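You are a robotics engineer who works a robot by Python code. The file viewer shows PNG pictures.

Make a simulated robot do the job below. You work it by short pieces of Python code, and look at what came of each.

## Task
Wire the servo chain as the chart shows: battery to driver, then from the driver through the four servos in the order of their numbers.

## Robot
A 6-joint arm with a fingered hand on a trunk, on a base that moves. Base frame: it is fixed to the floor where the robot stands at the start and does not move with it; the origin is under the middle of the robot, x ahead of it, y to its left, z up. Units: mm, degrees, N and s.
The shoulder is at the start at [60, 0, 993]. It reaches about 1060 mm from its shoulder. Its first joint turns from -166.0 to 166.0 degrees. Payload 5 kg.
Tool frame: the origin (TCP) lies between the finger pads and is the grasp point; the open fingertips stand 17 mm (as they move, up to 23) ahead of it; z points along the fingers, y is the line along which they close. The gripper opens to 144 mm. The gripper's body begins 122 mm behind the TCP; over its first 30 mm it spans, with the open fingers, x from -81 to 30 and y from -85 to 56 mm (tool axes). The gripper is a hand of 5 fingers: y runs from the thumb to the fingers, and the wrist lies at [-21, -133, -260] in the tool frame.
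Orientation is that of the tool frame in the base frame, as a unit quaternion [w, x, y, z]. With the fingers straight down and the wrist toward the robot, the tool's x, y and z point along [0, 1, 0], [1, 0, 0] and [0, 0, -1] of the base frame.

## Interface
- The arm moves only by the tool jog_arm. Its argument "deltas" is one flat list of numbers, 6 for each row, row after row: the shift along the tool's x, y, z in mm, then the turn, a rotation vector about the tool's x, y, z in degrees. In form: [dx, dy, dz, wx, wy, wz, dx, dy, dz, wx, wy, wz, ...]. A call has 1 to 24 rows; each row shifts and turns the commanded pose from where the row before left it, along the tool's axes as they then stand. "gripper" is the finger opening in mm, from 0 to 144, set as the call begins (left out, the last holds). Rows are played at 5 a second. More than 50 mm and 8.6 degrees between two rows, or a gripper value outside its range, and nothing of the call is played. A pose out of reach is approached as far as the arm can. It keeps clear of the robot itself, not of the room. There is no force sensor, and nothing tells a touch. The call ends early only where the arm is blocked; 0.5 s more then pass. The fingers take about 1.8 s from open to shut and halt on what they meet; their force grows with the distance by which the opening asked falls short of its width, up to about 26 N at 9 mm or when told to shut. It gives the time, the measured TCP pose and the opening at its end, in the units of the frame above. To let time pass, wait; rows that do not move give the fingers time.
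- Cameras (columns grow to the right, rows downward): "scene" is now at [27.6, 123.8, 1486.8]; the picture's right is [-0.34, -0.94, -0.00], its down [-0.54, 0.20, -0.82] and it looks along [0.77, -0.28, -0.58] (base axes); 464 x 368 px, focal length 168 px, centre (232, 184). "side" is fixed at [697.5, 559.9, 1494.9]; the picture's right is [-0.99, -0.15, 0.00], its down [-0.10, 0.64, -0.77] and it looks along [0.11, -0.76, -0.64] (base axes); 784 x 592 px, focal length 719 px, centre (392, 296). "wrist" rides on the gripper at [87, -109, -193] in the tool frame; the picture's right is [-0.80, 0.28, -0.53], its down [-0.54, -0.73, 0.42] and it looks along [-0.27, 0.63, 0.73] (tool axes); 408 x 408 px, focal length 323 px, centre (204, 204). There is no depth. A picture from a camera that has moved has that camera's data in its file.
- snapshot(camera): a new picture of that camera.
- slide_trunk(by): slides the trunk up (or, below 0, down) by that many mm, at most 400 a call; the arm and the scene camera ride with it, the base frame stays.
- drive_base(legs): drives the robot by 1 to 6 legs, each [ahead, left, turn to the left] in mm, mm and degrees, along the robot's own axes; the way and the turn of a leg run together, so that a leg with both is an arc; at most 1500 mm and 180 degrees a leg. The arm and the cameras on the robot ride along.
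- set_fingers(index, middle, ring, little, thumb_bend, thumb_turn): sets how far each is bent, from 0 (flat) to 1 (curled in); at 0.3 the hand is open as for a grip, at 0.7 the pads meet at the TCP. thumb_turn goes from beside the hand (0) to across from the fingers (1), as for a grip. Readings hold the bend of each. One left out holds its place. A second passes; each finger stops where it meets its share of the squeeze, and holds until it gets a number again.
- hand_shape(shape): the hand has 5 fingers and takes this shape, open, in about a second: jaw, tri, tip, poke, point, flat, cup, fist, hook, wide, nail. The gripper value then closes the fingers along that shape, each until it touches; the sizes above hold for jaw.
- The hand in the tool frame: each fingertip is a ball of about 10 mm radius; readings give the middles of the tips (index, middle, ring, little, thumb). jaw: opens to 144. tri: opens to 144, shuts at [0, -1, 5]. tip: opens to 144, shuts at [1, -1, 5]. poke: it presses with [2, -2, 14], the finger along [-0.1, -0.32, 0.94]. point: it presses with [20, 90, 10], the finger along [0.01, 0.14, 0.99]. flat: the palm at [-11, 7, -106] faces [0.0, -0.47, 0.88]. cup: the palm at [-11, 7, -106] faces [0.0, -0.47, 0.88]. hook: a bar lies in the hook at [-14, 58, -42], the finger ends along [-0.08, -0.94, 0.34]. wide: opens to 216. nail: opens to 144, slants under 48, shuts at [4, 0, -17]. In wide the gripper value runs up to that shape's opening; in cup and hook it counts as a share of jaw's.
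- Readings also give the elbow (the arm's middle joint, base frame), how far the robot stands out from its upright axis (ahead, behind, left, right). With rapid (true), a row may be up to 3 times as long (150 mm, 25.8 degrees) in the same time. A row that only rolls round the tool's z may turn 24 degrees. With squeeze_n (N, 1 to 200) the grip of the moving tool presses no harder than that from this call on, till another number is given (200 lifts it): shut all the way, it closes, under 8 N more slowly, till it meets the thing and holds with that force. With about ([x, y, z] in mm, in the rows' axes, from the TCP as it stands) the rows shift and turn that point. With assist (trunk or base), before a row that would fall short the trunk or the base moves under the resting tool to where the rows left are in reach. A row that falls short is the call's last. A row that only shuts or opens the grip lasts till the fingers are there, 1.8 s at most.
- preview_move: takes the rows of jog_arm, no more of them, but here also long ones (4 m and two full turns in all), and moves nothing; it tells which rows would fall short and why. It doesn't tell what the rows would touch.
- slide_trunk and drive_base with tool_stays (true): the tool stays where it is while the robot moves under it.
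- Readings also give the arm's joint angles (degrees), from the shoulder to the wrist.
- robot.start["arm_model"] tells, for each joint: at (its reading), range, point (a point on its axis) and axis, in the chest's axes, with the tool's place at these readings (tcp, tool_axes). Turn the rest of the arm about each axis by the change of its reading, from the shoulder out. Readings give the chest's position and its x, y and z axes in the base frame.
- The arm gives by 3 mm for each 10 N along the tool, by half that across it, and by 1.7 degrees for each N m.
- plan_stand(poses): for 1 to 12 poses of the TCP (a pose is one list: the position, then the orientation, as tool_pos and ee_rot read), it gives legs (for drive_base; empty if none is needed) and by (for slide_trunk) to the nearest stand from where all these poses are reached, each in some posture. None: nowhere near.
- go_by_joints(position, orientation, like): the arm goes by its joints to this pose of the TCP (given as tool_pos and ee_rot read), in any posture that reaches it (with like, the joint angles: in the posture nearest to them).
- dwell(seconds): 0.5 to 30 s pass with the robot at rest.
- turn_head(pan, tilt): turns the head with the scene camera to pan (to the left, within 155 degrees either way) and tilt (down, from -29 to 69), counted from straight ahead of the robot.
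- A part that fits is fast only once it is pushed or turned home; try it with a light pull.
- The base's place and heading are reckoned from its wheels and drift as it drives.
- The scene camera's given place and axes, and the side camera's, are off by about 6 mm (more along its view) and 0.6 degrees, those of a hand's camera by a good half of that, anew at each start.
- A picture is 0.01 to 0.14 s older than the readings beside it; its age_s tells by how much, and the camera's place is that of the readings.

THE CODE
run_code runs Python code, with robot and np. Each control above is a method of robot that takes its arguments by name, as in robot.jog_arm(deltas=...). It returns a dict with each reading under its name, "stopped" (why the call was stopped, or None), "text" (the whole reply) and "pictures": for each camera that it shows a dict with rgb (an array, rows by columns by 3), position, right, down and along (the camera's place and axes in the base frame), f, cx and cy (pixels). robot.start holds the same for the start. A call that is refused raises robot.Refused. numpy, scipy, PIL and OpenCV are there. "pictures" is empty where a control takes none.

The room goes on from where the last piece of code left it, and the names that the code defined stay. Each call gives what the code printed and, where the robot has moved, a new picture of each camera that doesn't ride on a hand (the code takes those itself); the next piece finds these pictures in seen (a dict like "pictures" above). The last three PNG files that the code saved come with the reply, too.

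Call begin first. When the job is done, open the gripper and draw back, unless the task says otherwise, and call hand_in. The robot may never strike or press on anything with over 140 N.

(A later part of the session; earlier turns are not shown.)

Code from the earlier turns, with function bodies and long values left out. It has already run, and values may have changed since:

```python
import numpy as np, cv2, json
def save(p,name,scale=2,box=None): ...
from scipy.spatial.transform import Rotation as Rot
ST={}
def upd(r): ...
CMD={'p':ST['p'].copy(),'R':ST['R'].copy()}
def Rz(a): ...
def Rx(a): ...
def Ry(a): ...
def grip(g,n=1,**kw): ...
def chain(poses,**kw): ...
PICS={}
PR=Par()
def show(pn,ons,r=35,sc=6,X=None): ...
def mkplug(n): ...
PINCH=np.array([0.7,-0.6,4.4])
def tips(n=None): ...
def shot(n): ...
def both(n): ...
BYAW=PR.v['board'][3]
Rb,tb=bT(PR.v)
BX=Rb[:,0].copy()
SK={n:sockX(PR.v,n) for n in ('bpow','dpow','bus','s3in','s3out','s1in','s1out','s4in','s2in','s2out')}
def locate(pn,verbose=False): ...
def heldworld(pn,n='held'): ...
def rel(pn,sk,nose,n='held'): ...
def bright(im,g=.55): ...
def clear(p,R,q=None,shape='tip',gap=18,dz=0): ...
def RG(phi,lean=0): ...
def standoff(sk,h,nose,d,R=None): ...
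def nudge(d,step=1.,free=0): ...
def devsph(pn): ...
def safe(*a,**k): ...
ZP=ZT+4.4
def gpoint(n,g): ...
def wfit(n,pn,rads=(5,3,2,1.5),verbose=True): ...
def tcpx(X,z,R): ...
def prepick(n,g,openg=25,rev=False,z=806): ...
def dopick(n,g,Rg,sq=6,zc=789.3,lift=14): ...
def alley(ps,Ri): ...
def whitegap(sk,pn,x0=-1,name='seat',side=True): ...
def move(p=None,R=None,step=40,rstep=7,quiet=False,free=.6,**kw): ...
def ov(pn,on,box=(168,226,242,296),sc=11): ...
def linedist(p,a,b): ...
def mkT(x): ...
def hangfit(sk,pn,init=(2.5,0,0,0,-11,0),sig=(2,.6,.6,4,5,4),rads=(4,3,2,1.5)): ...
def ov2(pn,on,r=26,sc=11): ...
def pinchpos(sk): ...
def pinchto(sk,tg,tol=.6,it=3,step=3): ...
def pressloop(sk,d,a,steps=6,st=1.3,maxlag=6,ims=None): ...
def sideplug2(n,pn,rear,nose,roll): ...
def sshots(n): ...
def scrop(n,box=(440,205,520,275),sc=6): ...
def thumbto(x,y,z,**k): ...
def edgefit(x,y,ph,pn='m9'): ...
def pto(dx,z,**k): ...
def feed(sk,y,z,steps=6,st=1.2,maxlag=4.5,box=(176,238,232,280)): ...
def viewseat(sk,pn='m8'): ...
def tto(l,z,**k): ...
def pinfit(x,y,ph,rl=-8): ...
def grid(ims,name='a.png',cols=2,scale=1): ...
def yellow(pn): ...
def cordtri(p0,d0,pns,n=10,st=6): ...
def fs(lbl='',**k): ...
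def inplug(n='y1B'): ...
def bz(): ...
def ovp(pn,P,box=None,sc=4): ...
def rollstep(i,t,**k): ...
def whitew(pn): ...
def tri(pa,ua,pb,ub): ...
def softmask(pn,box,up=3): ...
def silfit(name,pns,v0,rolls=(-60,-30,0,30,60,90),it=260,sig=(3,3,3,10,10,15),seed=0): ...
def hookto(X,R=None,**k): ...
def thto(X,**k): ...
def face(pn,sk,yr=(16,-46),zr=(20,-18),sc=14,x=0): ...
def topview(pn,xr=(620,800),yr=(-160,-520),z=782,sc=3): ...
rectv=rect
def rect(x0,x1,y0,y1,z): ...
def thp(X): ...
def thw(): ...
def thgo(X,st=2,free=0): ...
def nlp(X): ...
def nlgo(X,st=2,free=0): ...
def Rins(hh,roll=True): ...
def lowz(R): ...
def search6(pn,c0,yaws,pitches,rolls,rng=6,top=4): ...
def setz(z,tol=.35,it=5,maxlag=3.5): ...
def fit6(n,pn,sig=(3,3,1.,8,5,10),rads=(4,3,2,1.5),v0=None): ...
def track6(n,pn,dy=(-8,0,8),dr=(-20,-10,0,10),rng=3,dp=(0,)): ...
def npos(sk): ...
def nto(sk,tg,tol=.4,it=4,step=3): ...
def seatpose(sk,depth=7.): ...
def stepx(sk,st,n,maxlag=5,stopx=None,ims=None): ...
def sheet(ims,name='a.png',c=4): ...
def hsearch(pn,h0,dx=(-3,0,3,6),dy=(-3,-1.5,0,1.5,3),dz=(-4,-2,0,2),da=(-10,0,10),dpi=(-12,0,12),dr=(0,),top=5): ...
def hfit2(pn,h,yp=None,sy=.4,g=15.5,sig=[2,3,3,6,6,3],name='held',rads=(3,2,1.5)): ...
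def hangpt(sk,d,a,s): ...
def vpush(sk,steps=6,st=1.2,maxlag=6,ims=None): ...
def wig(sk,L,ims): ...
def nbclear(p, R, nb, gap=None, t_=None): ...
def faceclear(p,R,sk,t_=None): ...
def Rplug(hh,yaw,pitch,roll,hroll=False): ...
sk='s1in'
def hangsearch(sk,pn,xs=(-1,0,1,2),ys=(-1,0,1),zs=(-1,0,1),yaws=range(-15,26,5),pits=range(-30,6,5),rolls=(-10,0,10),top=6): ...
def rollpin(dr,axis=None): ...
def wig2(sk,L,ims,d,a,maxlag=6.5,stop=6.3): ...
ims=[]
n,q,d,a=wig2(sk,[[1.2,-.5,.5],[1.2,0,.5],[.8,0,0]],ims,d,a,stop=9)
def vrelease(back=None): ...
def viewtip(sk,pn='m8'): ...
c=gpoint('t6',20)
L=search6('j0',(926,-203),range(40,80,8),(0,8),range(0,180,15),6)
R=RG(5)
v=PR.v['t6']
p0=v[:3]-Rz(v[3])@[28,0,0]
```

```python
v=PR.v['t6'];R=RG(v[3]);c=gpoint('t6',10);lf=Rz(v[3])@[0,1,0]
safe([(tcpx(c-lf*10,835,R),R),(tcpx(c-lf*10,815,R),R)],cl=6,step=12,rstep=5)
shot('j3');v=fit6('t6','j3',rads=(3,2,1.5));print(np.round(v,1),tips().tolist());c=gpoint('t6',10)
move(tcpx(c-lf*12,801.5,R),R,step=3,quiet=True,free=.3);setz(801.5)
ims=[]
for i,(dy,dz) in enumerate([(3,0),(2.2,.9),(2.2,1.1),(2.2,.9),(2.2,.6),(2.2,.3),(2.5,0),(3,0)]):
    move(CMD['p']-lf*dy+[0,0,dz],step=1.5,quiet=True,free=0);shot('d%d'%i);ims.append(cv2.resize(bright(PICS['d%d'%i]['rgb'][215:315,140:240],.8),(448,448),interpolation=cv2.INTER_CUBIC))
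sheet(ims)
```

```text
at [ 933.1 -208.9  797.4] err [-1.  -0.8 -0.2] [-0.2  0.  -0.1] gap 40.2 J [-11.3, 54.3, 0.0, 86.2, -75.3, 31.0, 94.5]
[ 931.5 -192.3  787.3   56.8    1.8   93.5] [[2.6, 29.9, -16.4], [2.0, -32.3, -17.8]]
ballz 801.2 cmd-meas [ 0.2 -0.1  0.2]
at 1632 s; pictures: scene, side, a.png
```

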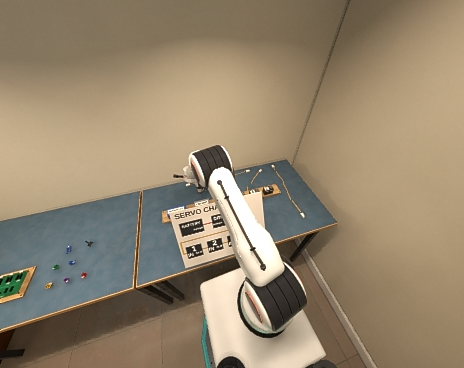

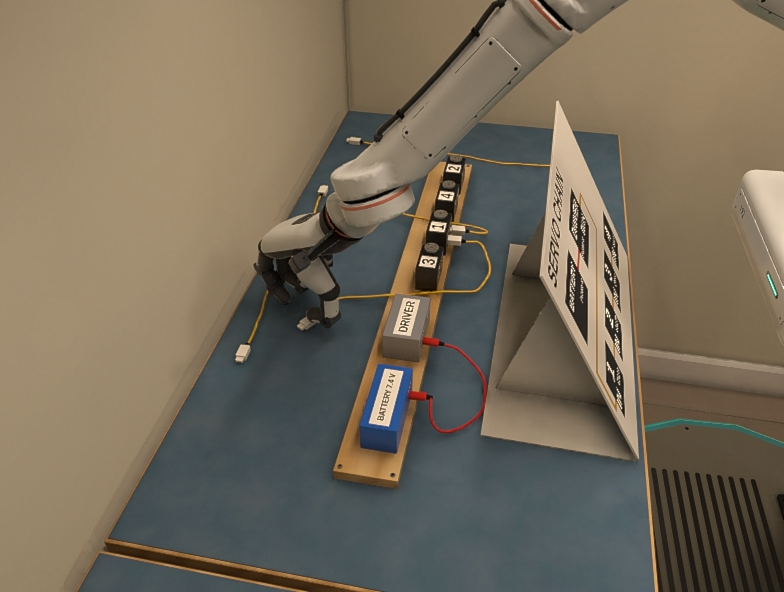

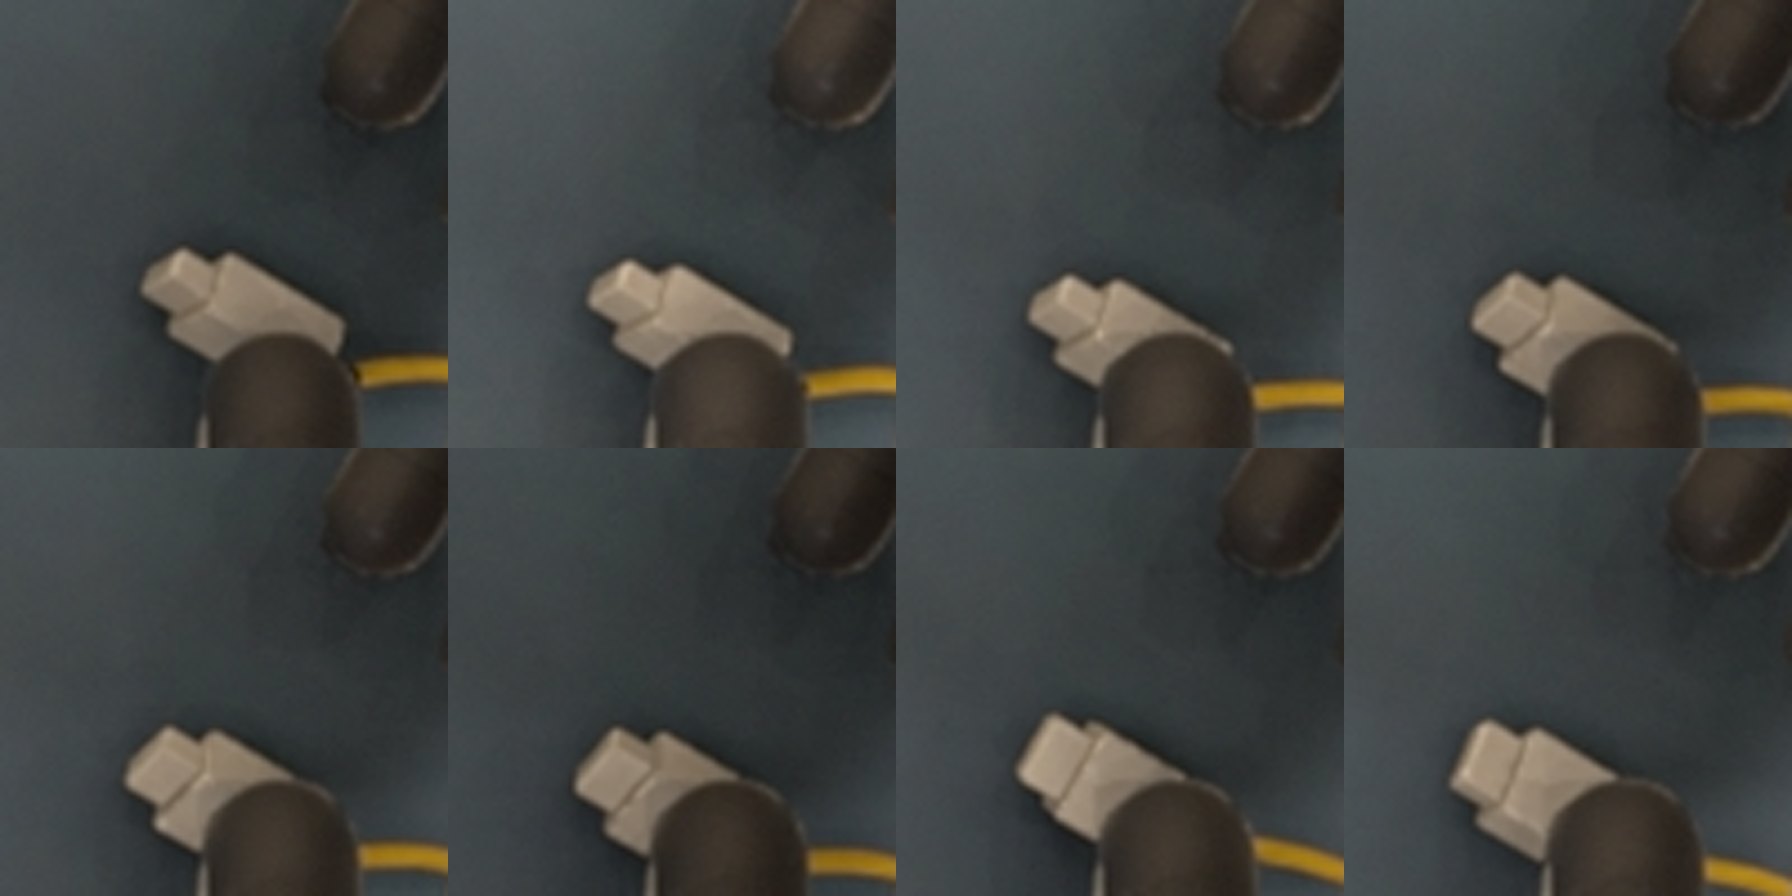

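```python
move(CMD['p']+[0,0,18]+lf*14-Rz(57)@[8,0,0],step=4,quiet=True);upd(robot.dwell(seconds=1.));both('j4')
c=gpoint('t6',11)-lf*9
L=search6('j4',c[:2],range(44,76,8),(0,),range(100,200,10),6)
v=fit6('t6','j4',v0=L[0][1:],rads=(3,2,1.5));print(np.round(L[0],1),np.round(v,1));save(bright(show('j4',['t6'],50,8),.8),'a.png',1)
```

```text
[ 861.   941.6 -196.9  784.4   60.     0.   180. ] [ 941.7 -197.   784.2   56.2    0.4  179.1]
at 1635 s; pictures: scene, side, a.png
```

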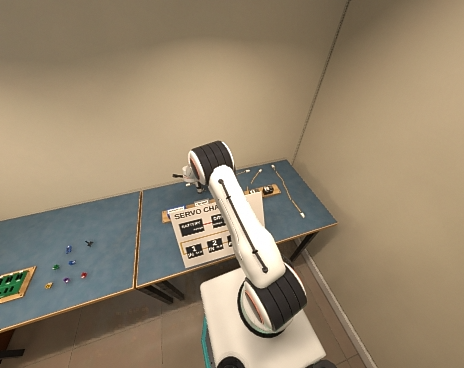

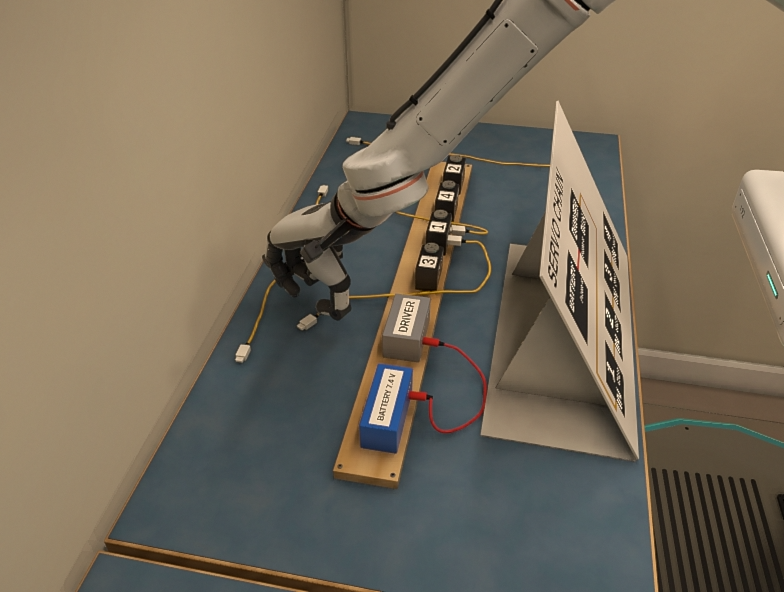

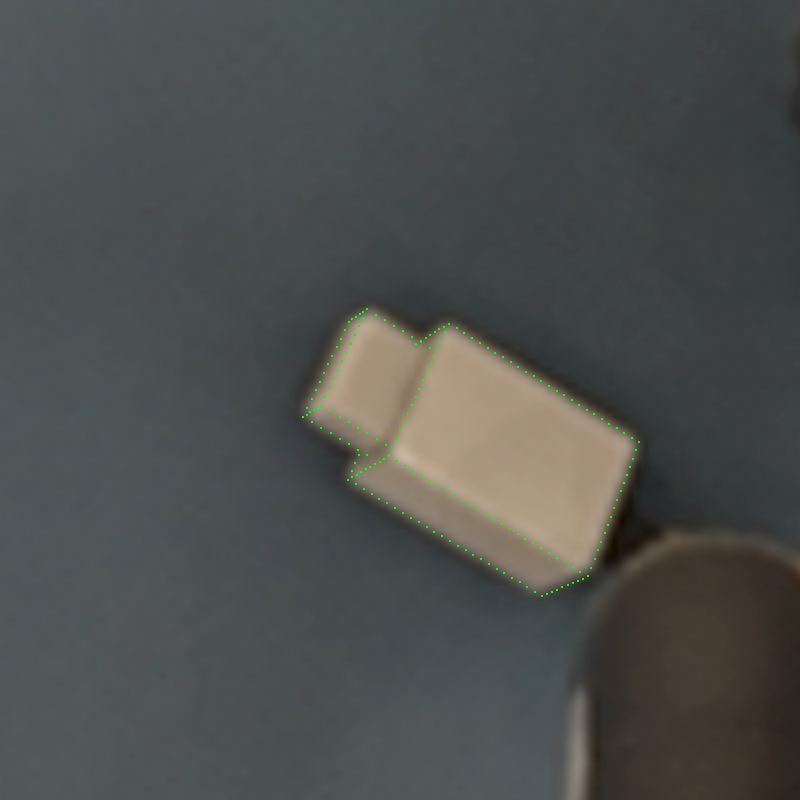

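```python
PR.add('y1B',[v[0],v[1],ZP,v[3],0,0],[6,6,.01,15,.01,.01]);mkplug('y1B');wfit('y1B','j4',(3,2,1.5))
grip(25,n=3,squeeze_n=6)
Rg=prepick('y1B',15.5)
print(clear(tcpx(gpoint('y1B',15.5),788.3,Rg),Rg,None,'nail',25))
h0,ims=dopick('y1B',15.5,Rg,zc=788.3)
im=hfit2('g1',PR.v['held'].copy(),-.5,sig=[1,1,1.5,3,2,2])
sheet(ims,'a.png',2);sheet([im],'b.png',1)
```

```text
y1B @ j4 [ 941.7 -196.9  784.4   56.3    0.    -0. ]
  y1B @ w1 [ 941.7 -197.3  784.4   56.2    0.    -0. ]
{'chart': 127, 'dev': 54, 'table': -2, 'wall': 55, 'rwall': 602}
ball z 791.6 789.8 gap 12.2 [[4.6, 15.5, -17.0], [3.0, -16.6, -19.1]]
  y1B @ g0 [ 943.5 -197.7  784.4   59.4    0.    -0. ]
in hand [20.3  0.1 11.8  3.   0.1 -0. ]
  held@ g1 [20.2, 0.1, 10.9, 3.1, 1.6, -0.5] +- [0.2, 0.3, 0.5, 0.8, 1.0, 1.2] gap 11.4
  held@ g1 [20.2, 0.2, 11.1, 3.0, 1.6, -0.5] +- [0.2, 0.3, 0.6, 0.8, 0.9, 1.1] gap 11.4
at 1643 s; pictures: scene, side, a.png, b.png
```

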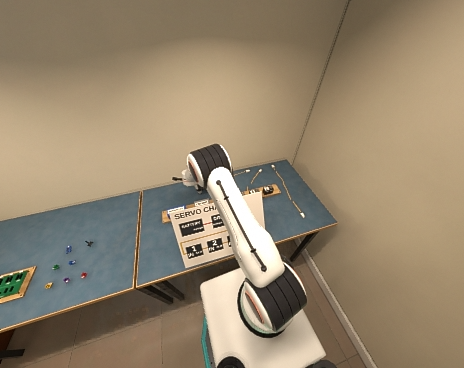

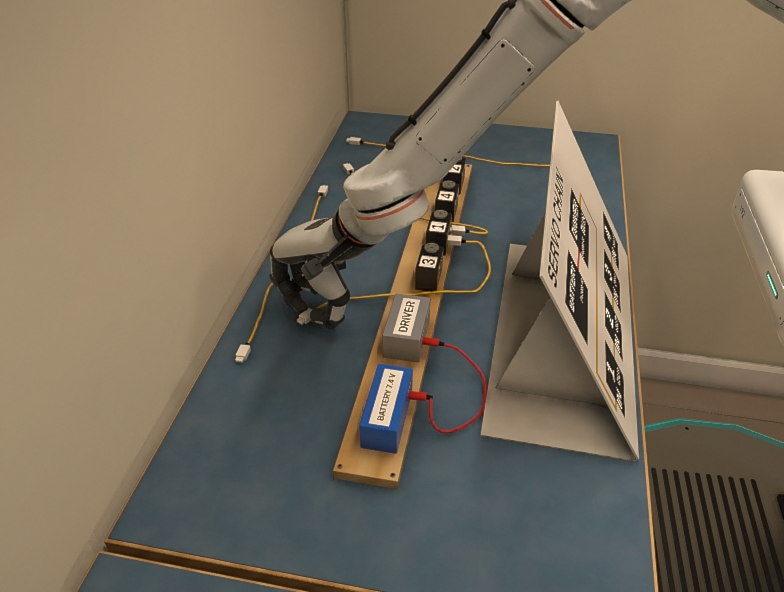

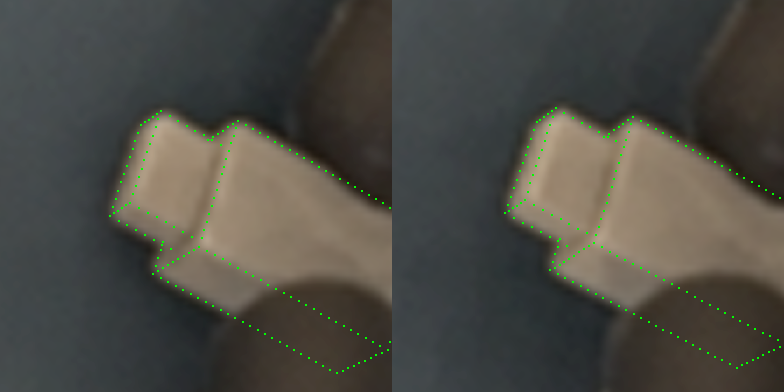

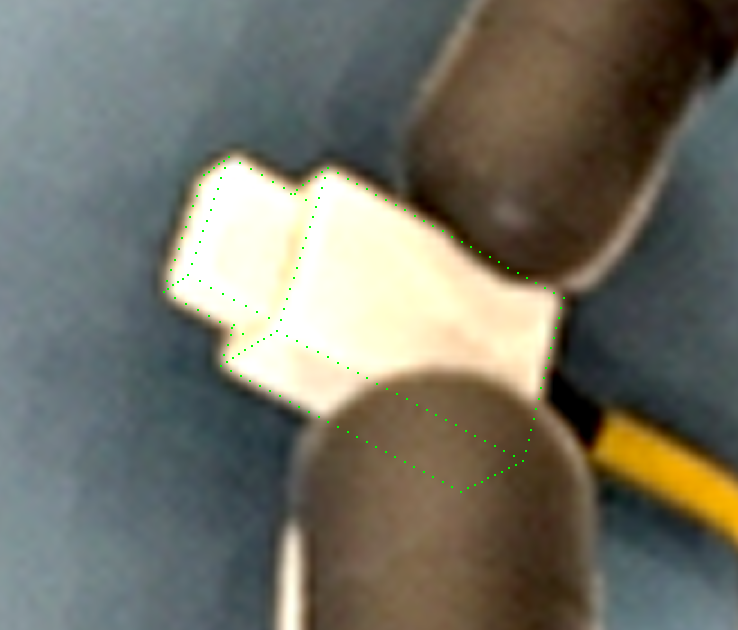

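```python
grip(0,n=2,squeeze_n=9)
sk='bus';hh=PR.v['held'].copy();hh[4]=0;hh[5]=0
Ri=RG(BYAW-hh[3]*.7)@Rx(1.5);ps=standoff(sk,hh,7,14,Ri)
path=[(tcpx((915,-215),860,RG(45)),RG(45)),(tcpx((860,-210),980,RG(15,4)),RG(15,4)),(tcpx((775,-200),1045,RG(-3,12)),RG(-3,12))]
for m,q in chain(path+[(ps+[22,0,150],Ri@Ry(-12))]+alley(ps,Ri)): print(m)
safe(path[:2],cl=6,step=8,rstep=3);both('l0')
safe(path[2:],cl=6,step=8,rstep=3);both('l1');print(ST['r']['finger_gap'])
save(np.hstack([PICS['S'+n]['rgb'][120:400,290:560] for n in ('l0','l1')]),'b.png',3.3);sheet([ov('l1',[],(160,226,242,296),7)],'a.png',1)
```

```text
{'chart': 86, 'dev': 56, 'table': 31, 'wall': 64, 'rwall': 599, 'jump': 4, 'err': np.float64(0.0), 'j6': 35}
{'chart': 118, 'dev': 68, 'table': 90, 'wall': 93, 'rwall': 601, 'jump': 7, 'err': np.float64(0.0), 'j6': 48}
{'chart': 99, 'dev': 142, 'table': 203, 'wall': 111, 'rwall': 622, 'jump': 5, 'err': np.float64(0.0), 'j6': 86}
{'chart': 48, 'dev': 117, 'table': 181, 'wall': 134, 'rwall': 624, 'jump': 3, 'err': np.float64(0.0), 'j6': 97}
{'chart': 48, 'dev': 55, 'table': 116, 'wall': 156, 'rwall': 623, 'jump': 3, 'err': np.float64(0.0), 'j6': 88}
{'chart': 39, 'dev': 27, 'table': 67, 'wall': 173, 'rwall': 623, 'jump': 5, 'err': np.float64(0.0), 'j6': 75}
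{'chart': 21, 'dev': 22, 'table': 33, 'wall': 205, 'rwall': 623, 'jump': 7, 'err': np.float64(0.0), 'j6': 66}
at [ 854.9 -212.2  964.9] err [-0.8 -0.   2. ] [-0.3  0.1  0.1] gap 9.3 J [-17.4, 40.9, 0.0, 82.1, -63.4, 81.1, 86.8]
at [ 767.9 -201.1 1028.5] err [-0.  -0.5 -0.2] [ 0.  -0.1 -0. ] gap 9.8 J [-18.9, 35.7, 0.0, 81.3, -64.3, 107.8, 80.9]
9.8
at 1654 s; pictures: scene, side, b.png, a.png
```

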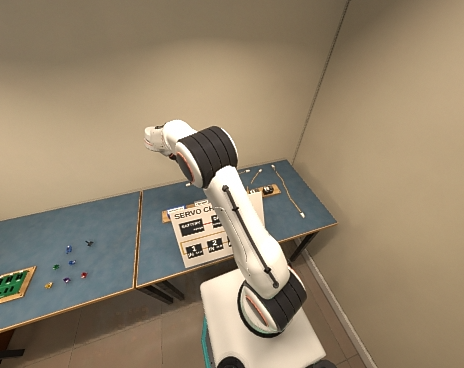

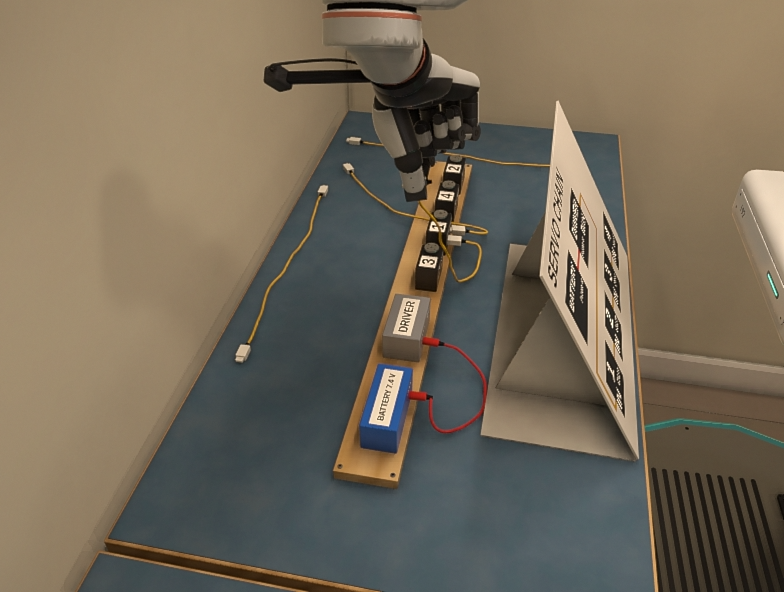

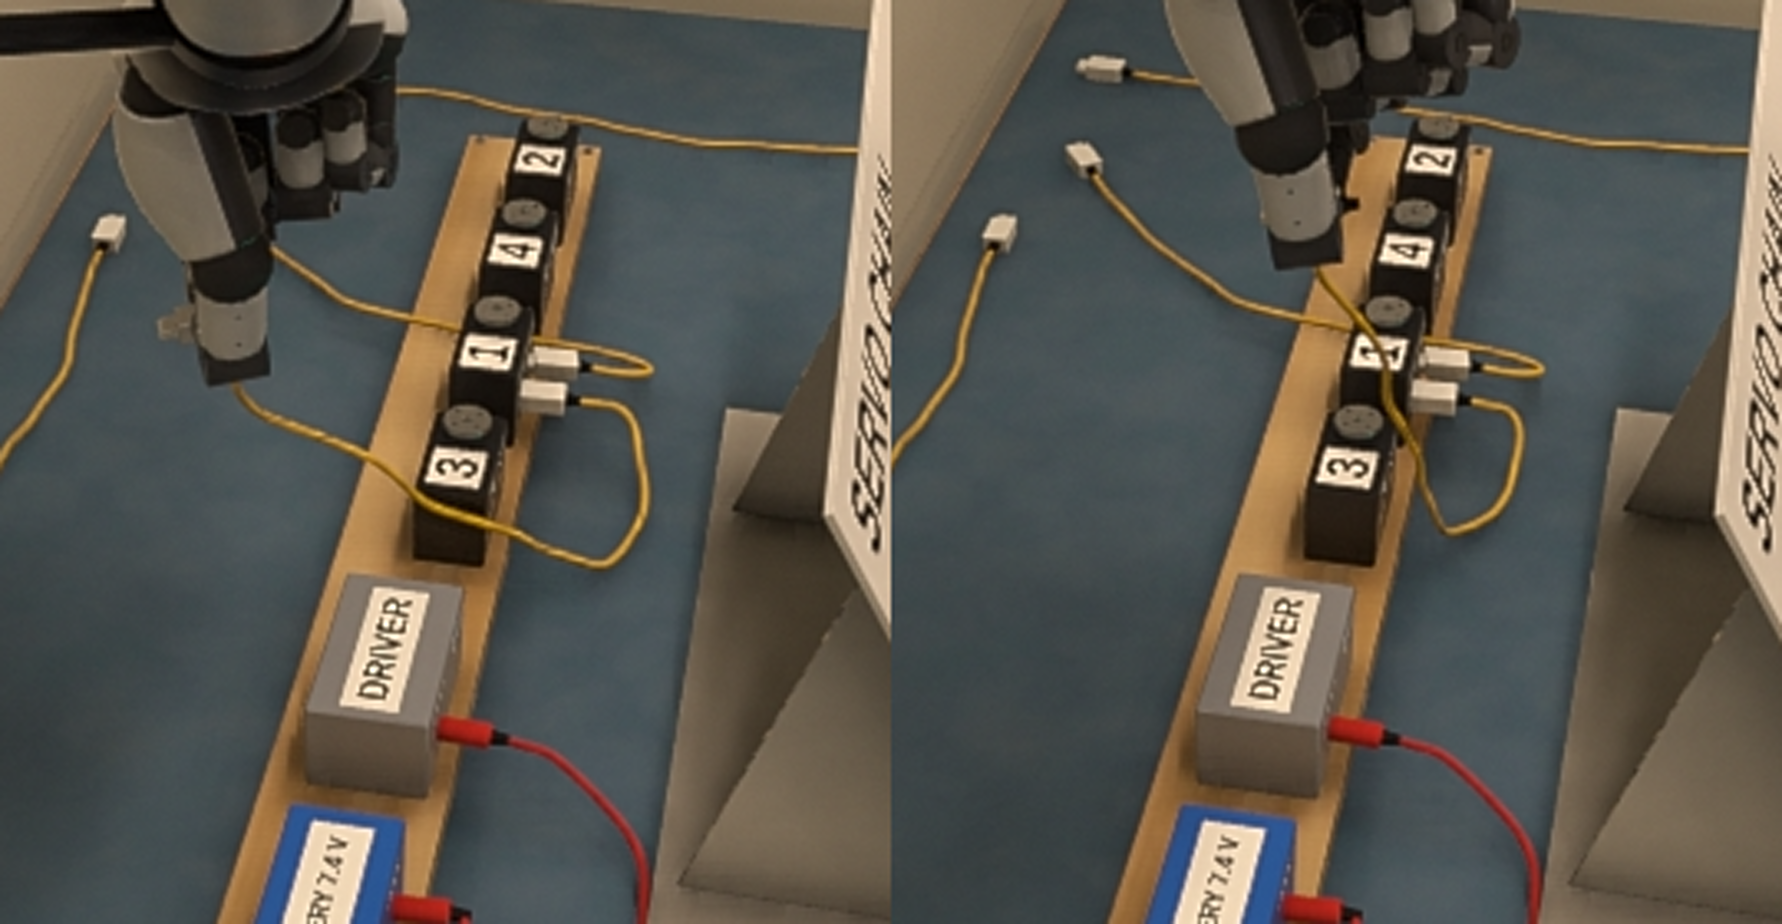

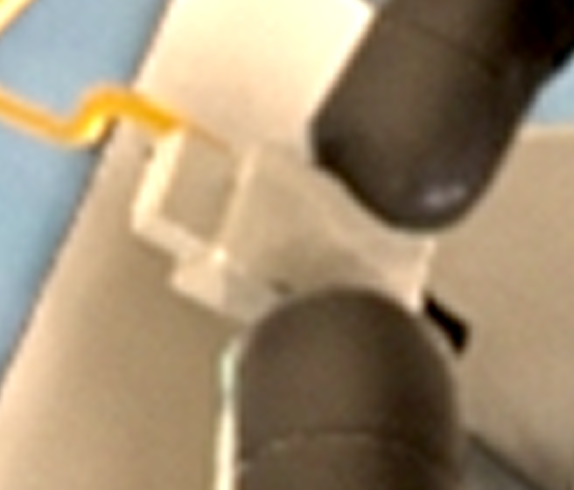

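```python
A=alley(ps,Ri)
safe([(ps+[16,0,150],Ri@Ry(-12)),A[0]],cl=6,step=8,rstep=3);both('l2')
safe(A[1:],cl=6,step=6,rstep=2);both('m5');locate('m5');devsph('m5');im=hfit2('m5',hh,-.5,sig=[1,1,1.5,3,1.5,1.5]);rel('m5',sk,7)
save(np.hstack([PICS['S'+n]['rgb'][200:400,360:540] for n in ('l2','m5')]),'b.png',5);sheet([im],'a.png',1);save(bright(PICS['m5']['rgb'],.7),'c.png',2)
```

```text
at [ 727.7 -197.3  889.9] err [-1.2 -0.2 -1. ] [ 0.  -0.1  0.1] gap 8.6 J [-19.6, 42.0, 0.0, 92.2, -54.3, 88.0, 99.9]
at [ 715.8 -198.   805.9] err [-1.1 -0.9 -0. ] [-0.1  0.3 -0.1] gap 8.6 J [-22.5, 45.1, 0.0, 102.8, -56.0, 66.9, 127.4]
  held@ m5 [20.3, 0.3, 10.3, 3.1, 0.7, 1.0] +- [0.3, 0.4, 0.6, 0.9, 1.0, 1.3] gap 8.6
m5 tip rel socket (in,left,up) [-14.81, 1.84, -0.82] yaw,pitch,roll [0.9, 0.9, 2.5]
at 1662 s; pictures: scene, side, b.png, a.png, c.png
```

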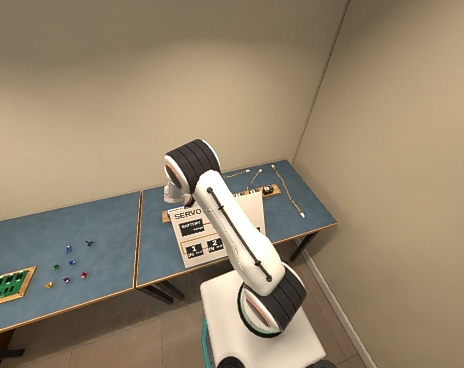

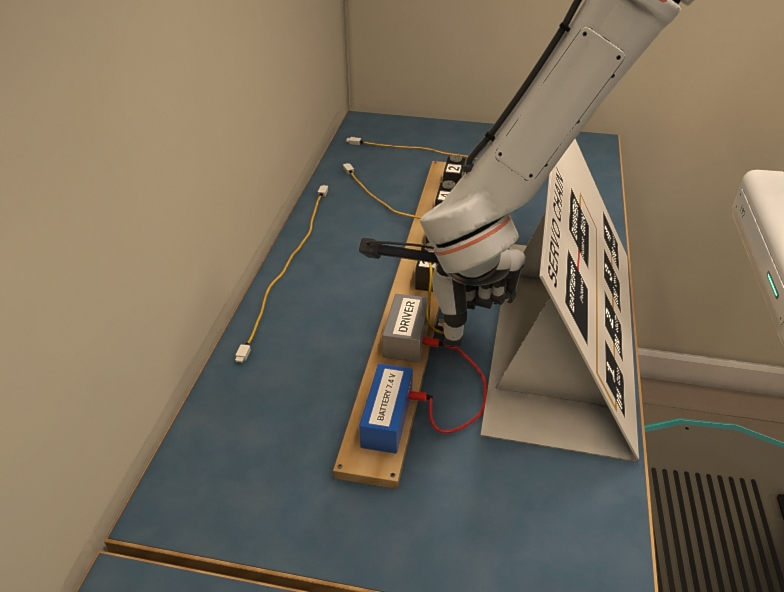

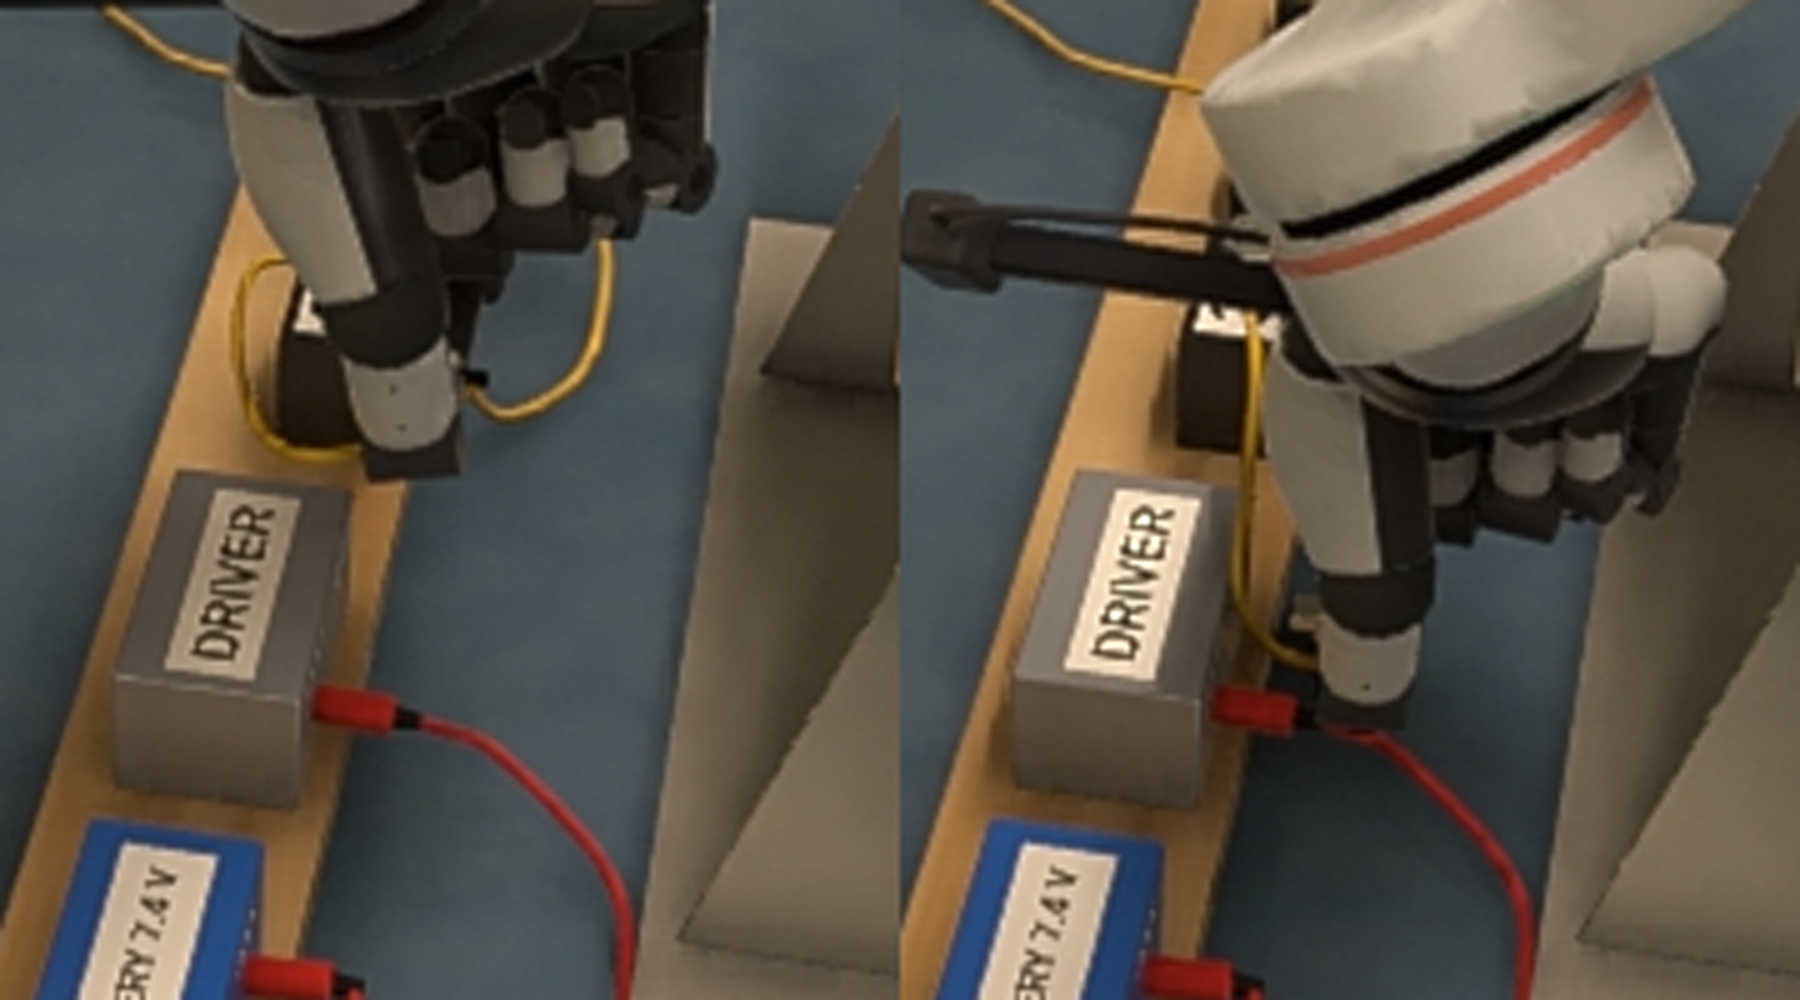

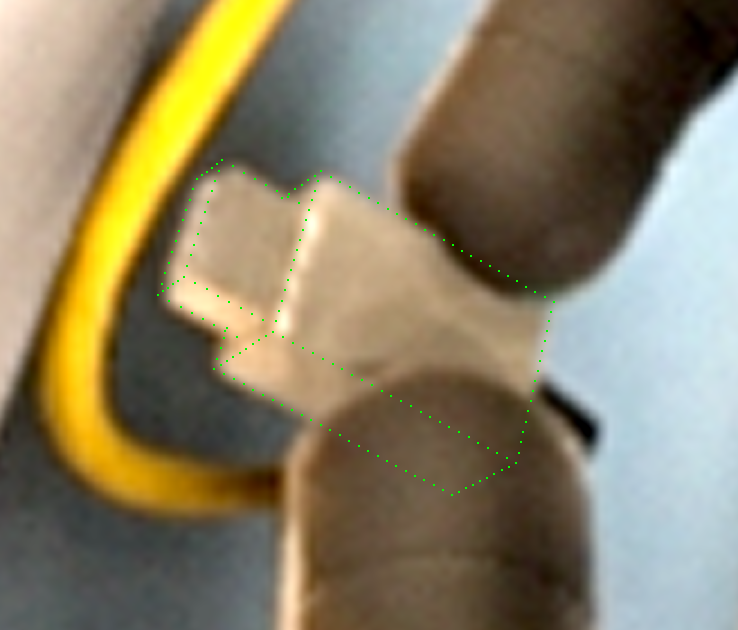

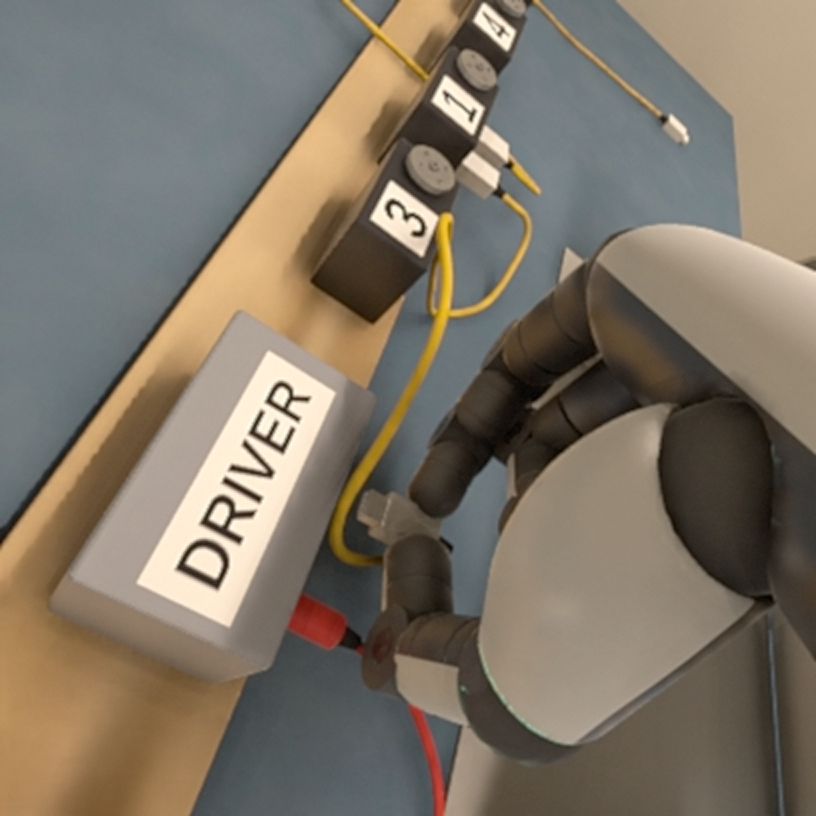

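```python
R3=RG(35)
path=[A[1],A[0],(ps+[16,0,150],Ri@Ry(-12)),(tcpx((800,-205),1000,RG(0,10)),RG(0,10)),(tcpx((880,-215),950,RG(15,4)),RG(15,4)),(tcpx((935,-215),850,R3),R3)]
for m,q in chain(path): print(m)
safe(path[:3],cl=6,step=8,rstep=3);both('l0')
safe(path[3:],cl=6,step=8,rstep=3);both('l1');print(ST['r']['finger_gap'])
save(np.hstack([PICS['S'+n]['rgb'][120:400,290:560] for n in ('l0','l1')]),'b.png',3.3);save(bright(PICS['l1']['rgb'],.7),'c.png',2)
```

```text
{'chart': 39, 'dev': 23, 'table': 50, 'wall': 196, 'rwall': 623, 'jump': 6, 'err': np.float64(0.0), 'j6': 71}
{'chart': 39, 'dev': 33, 'table': 83, 'wall': 162, 'rwall': 623, 'jump': 5, 'err': np.float64(0.0), 'j6': 79}
{'chart': 42, 'dev': 75, 'table': 138, 'wall': 158, 'rwall': 623, 'jump': 3, 'err': np.float64(0.0), 'j6': 91}
{'chart': 62, 'dev': 126, 'table': 191, 'wall': 115, 'rwall': 621, 'jump': 3, 'err': np.float64(0.0), 'j6': 97}
{'chart': 124, 'dev': 113, 'table': 160, 'wall': 87, 'rwall': 617, 'jump': 5, 'err': np.float64(0.0), 'j6': 79}
{'chart': 113, 'dev': 86, 'table': 60, 'wall': 68, 'rwall': 604, 'jump': 6, 'err': np.float64(0.0), 'j6': 52}
at [ 732.4 -196.9  955.6] err [-0.5  0.2 -0.3] [-0.2  0.2 -0. ] gap 8.6 J [-19.5, 36.5, 0.0, 90.7, -57.0, 96.4, 92.8]
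at [ 933.2 -219.1  833.6] err [ 0.5 -1.3  1. ] [0.  0.  0.2] gap 8.6 J [-13.7, 54.7, 0.0, 78.7, -66.5, 52.1, 92.8]
8.6
at 1676 s; pictures: scene, side, b.png, c.png
```

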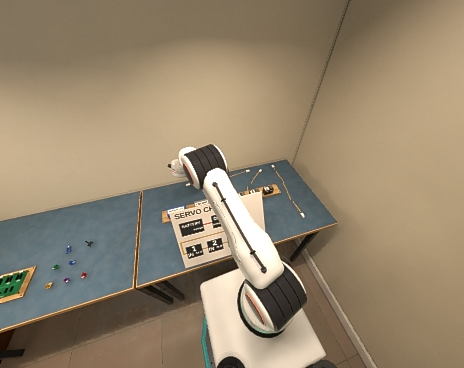

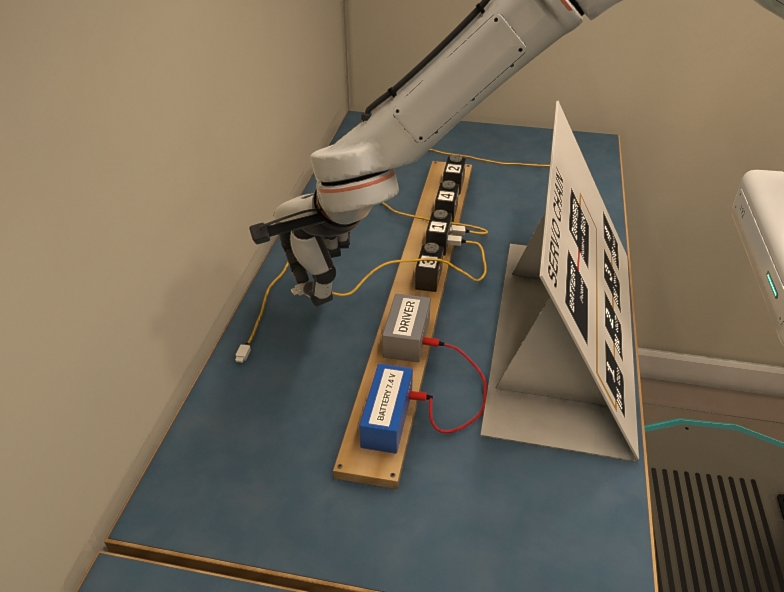

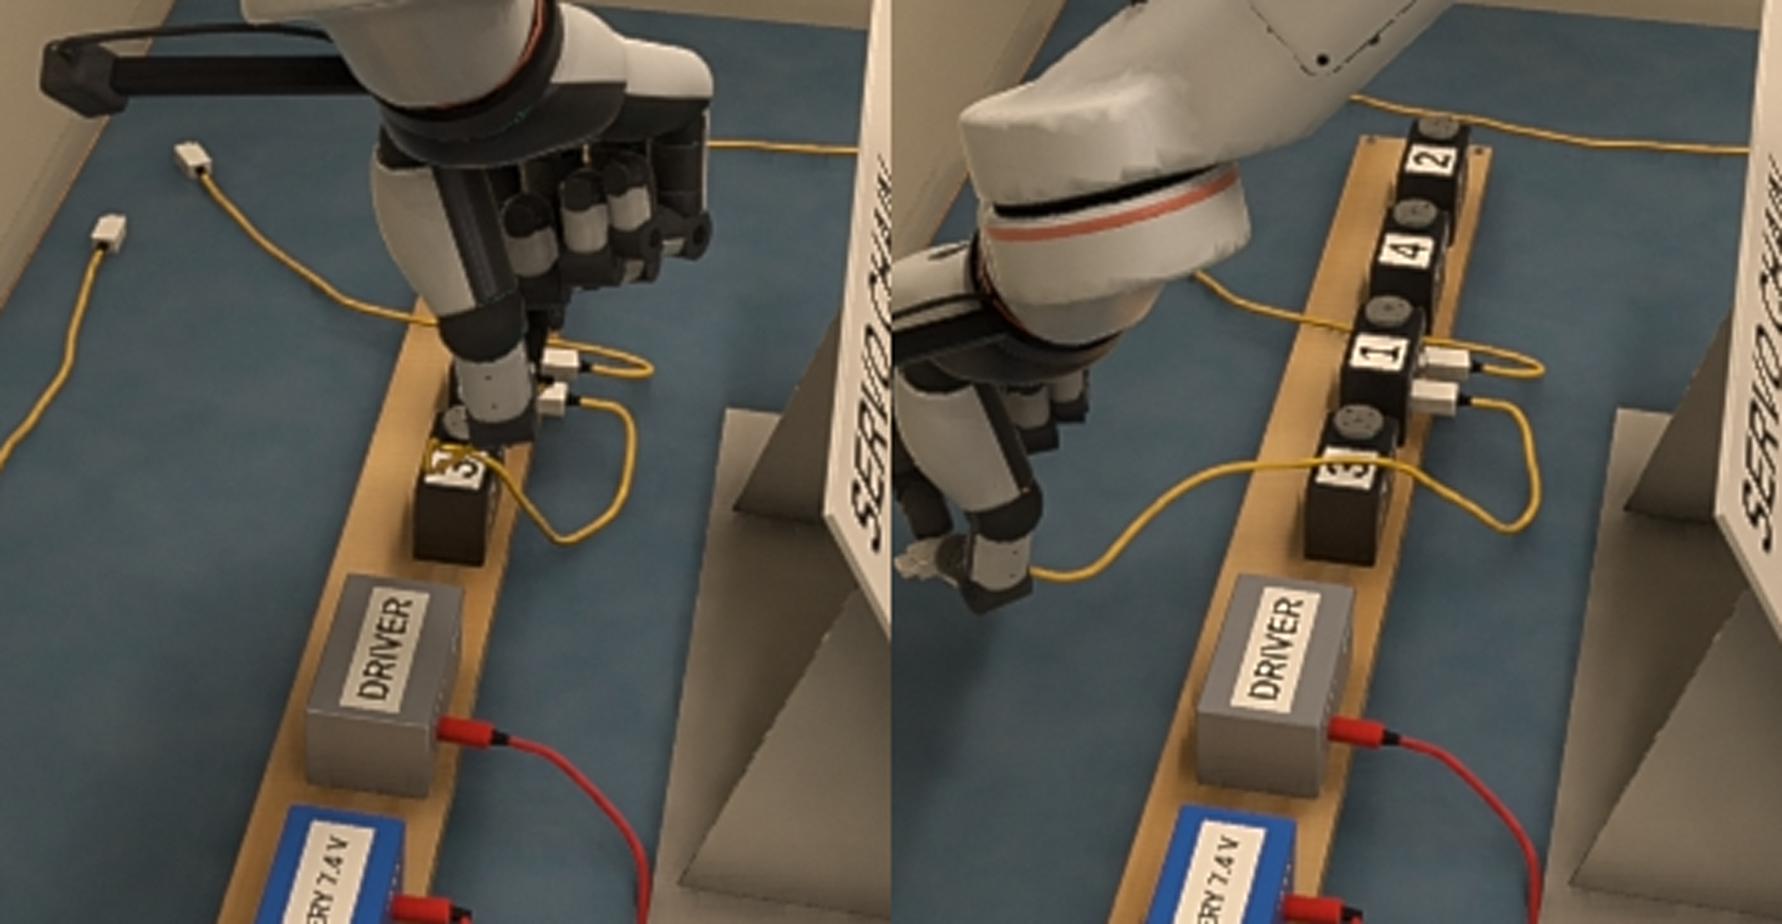

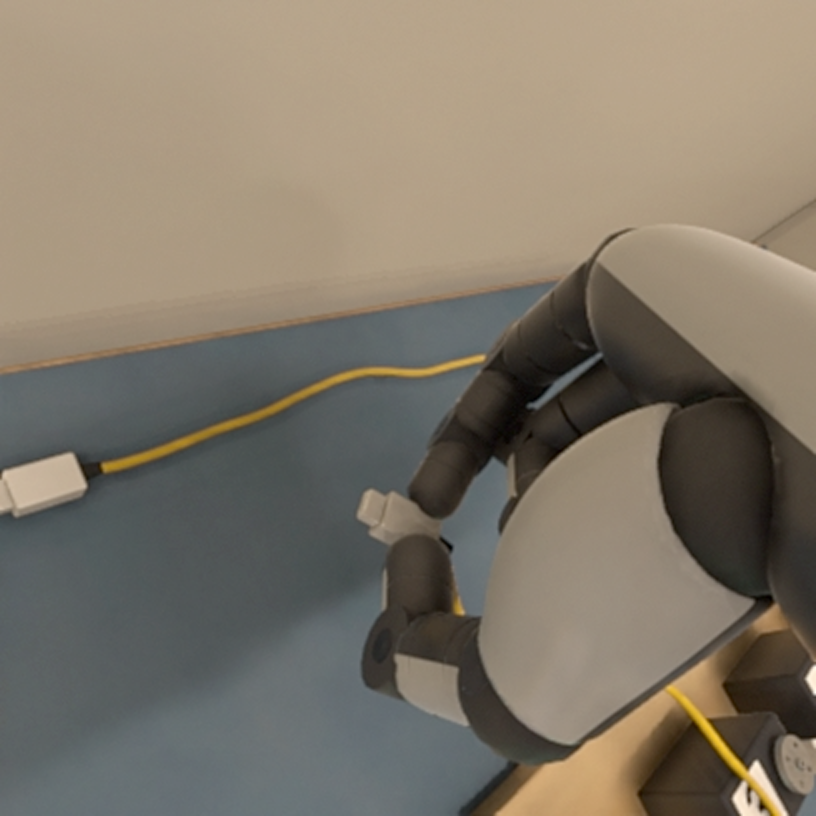

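```python
R3=RG(40)@Rx(-22)
path=[(tcpx((938,-185),850,RG(40)),RG(40)),(tcpx((930,-195),815,R3),R3),(tcpx((930,-195),803,R3),R3)]
for m,q in chain(path+[(tcpx((930,-195),797,R3),R3)]): print(m)
for p_,R_ in path: move(p_,R_,step=5,rstep=2,quiet=True,free=.4)
setz(798,maxlag=1.5);shot('g4');Rw,tw=heldworld('g4');print(tw,np.round(Rot.from_matrix(Rw).as_euler('ZYX',degrees=True),1))
move(CMD['p']+[0,0,2],step=2,quiet=True,free=0,gripper=16.);shot('g5')
move(CMD['p']+[0,0,5],step=2,quiet=True,free=0,gripper=30.);shot('g6')
move(CMD['p']+[0,0,22],RG(40)@Rx(-10),step=4,rstep=2,quiet=True);upd(robot.dwell(seconds=.6));both('g7')
sheet([ov(n,[],(150,200,270,320),4) for n in ('g4','g5','g6','g7')],'a.png',4);save(PICS['Sg7'],'b.png',4,(280,200,520,400))
```

```text
{'chart': 110, 'dev': 84, 'table': 60, 'wall': 63, 'rwall': 618, 'jump': 1, 'err': np.float64(0.0), 'j6': 50}
{'chart': 23, 'dev': 49, 'table': 9, 'wall': 67, 'rwall': 634, 'jump': 10, 'err': np.float64(0.0), 'j6': 51}
{'chart': 16, 'dev': 46, 'table': -3, 'wall': 83, 'rwall': 642, 'jump': 2, 'err': np.float64(0.0), 'j6': 64}
{'chart': 13, 'dev': 45, 'table': -9, 'wall': 83, 'rwall': 642, 'jump': 1, 'err': np.float64(0.0), 'j6': 64}
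ballz 801.45 cmd-meas [ 0.7  0.4 -2.3]
[ 945.6 -186.3  793.1] [ 42.4   2.  -21.1]
at 1687 s; pictures: scene, side, a.png, b.png
```

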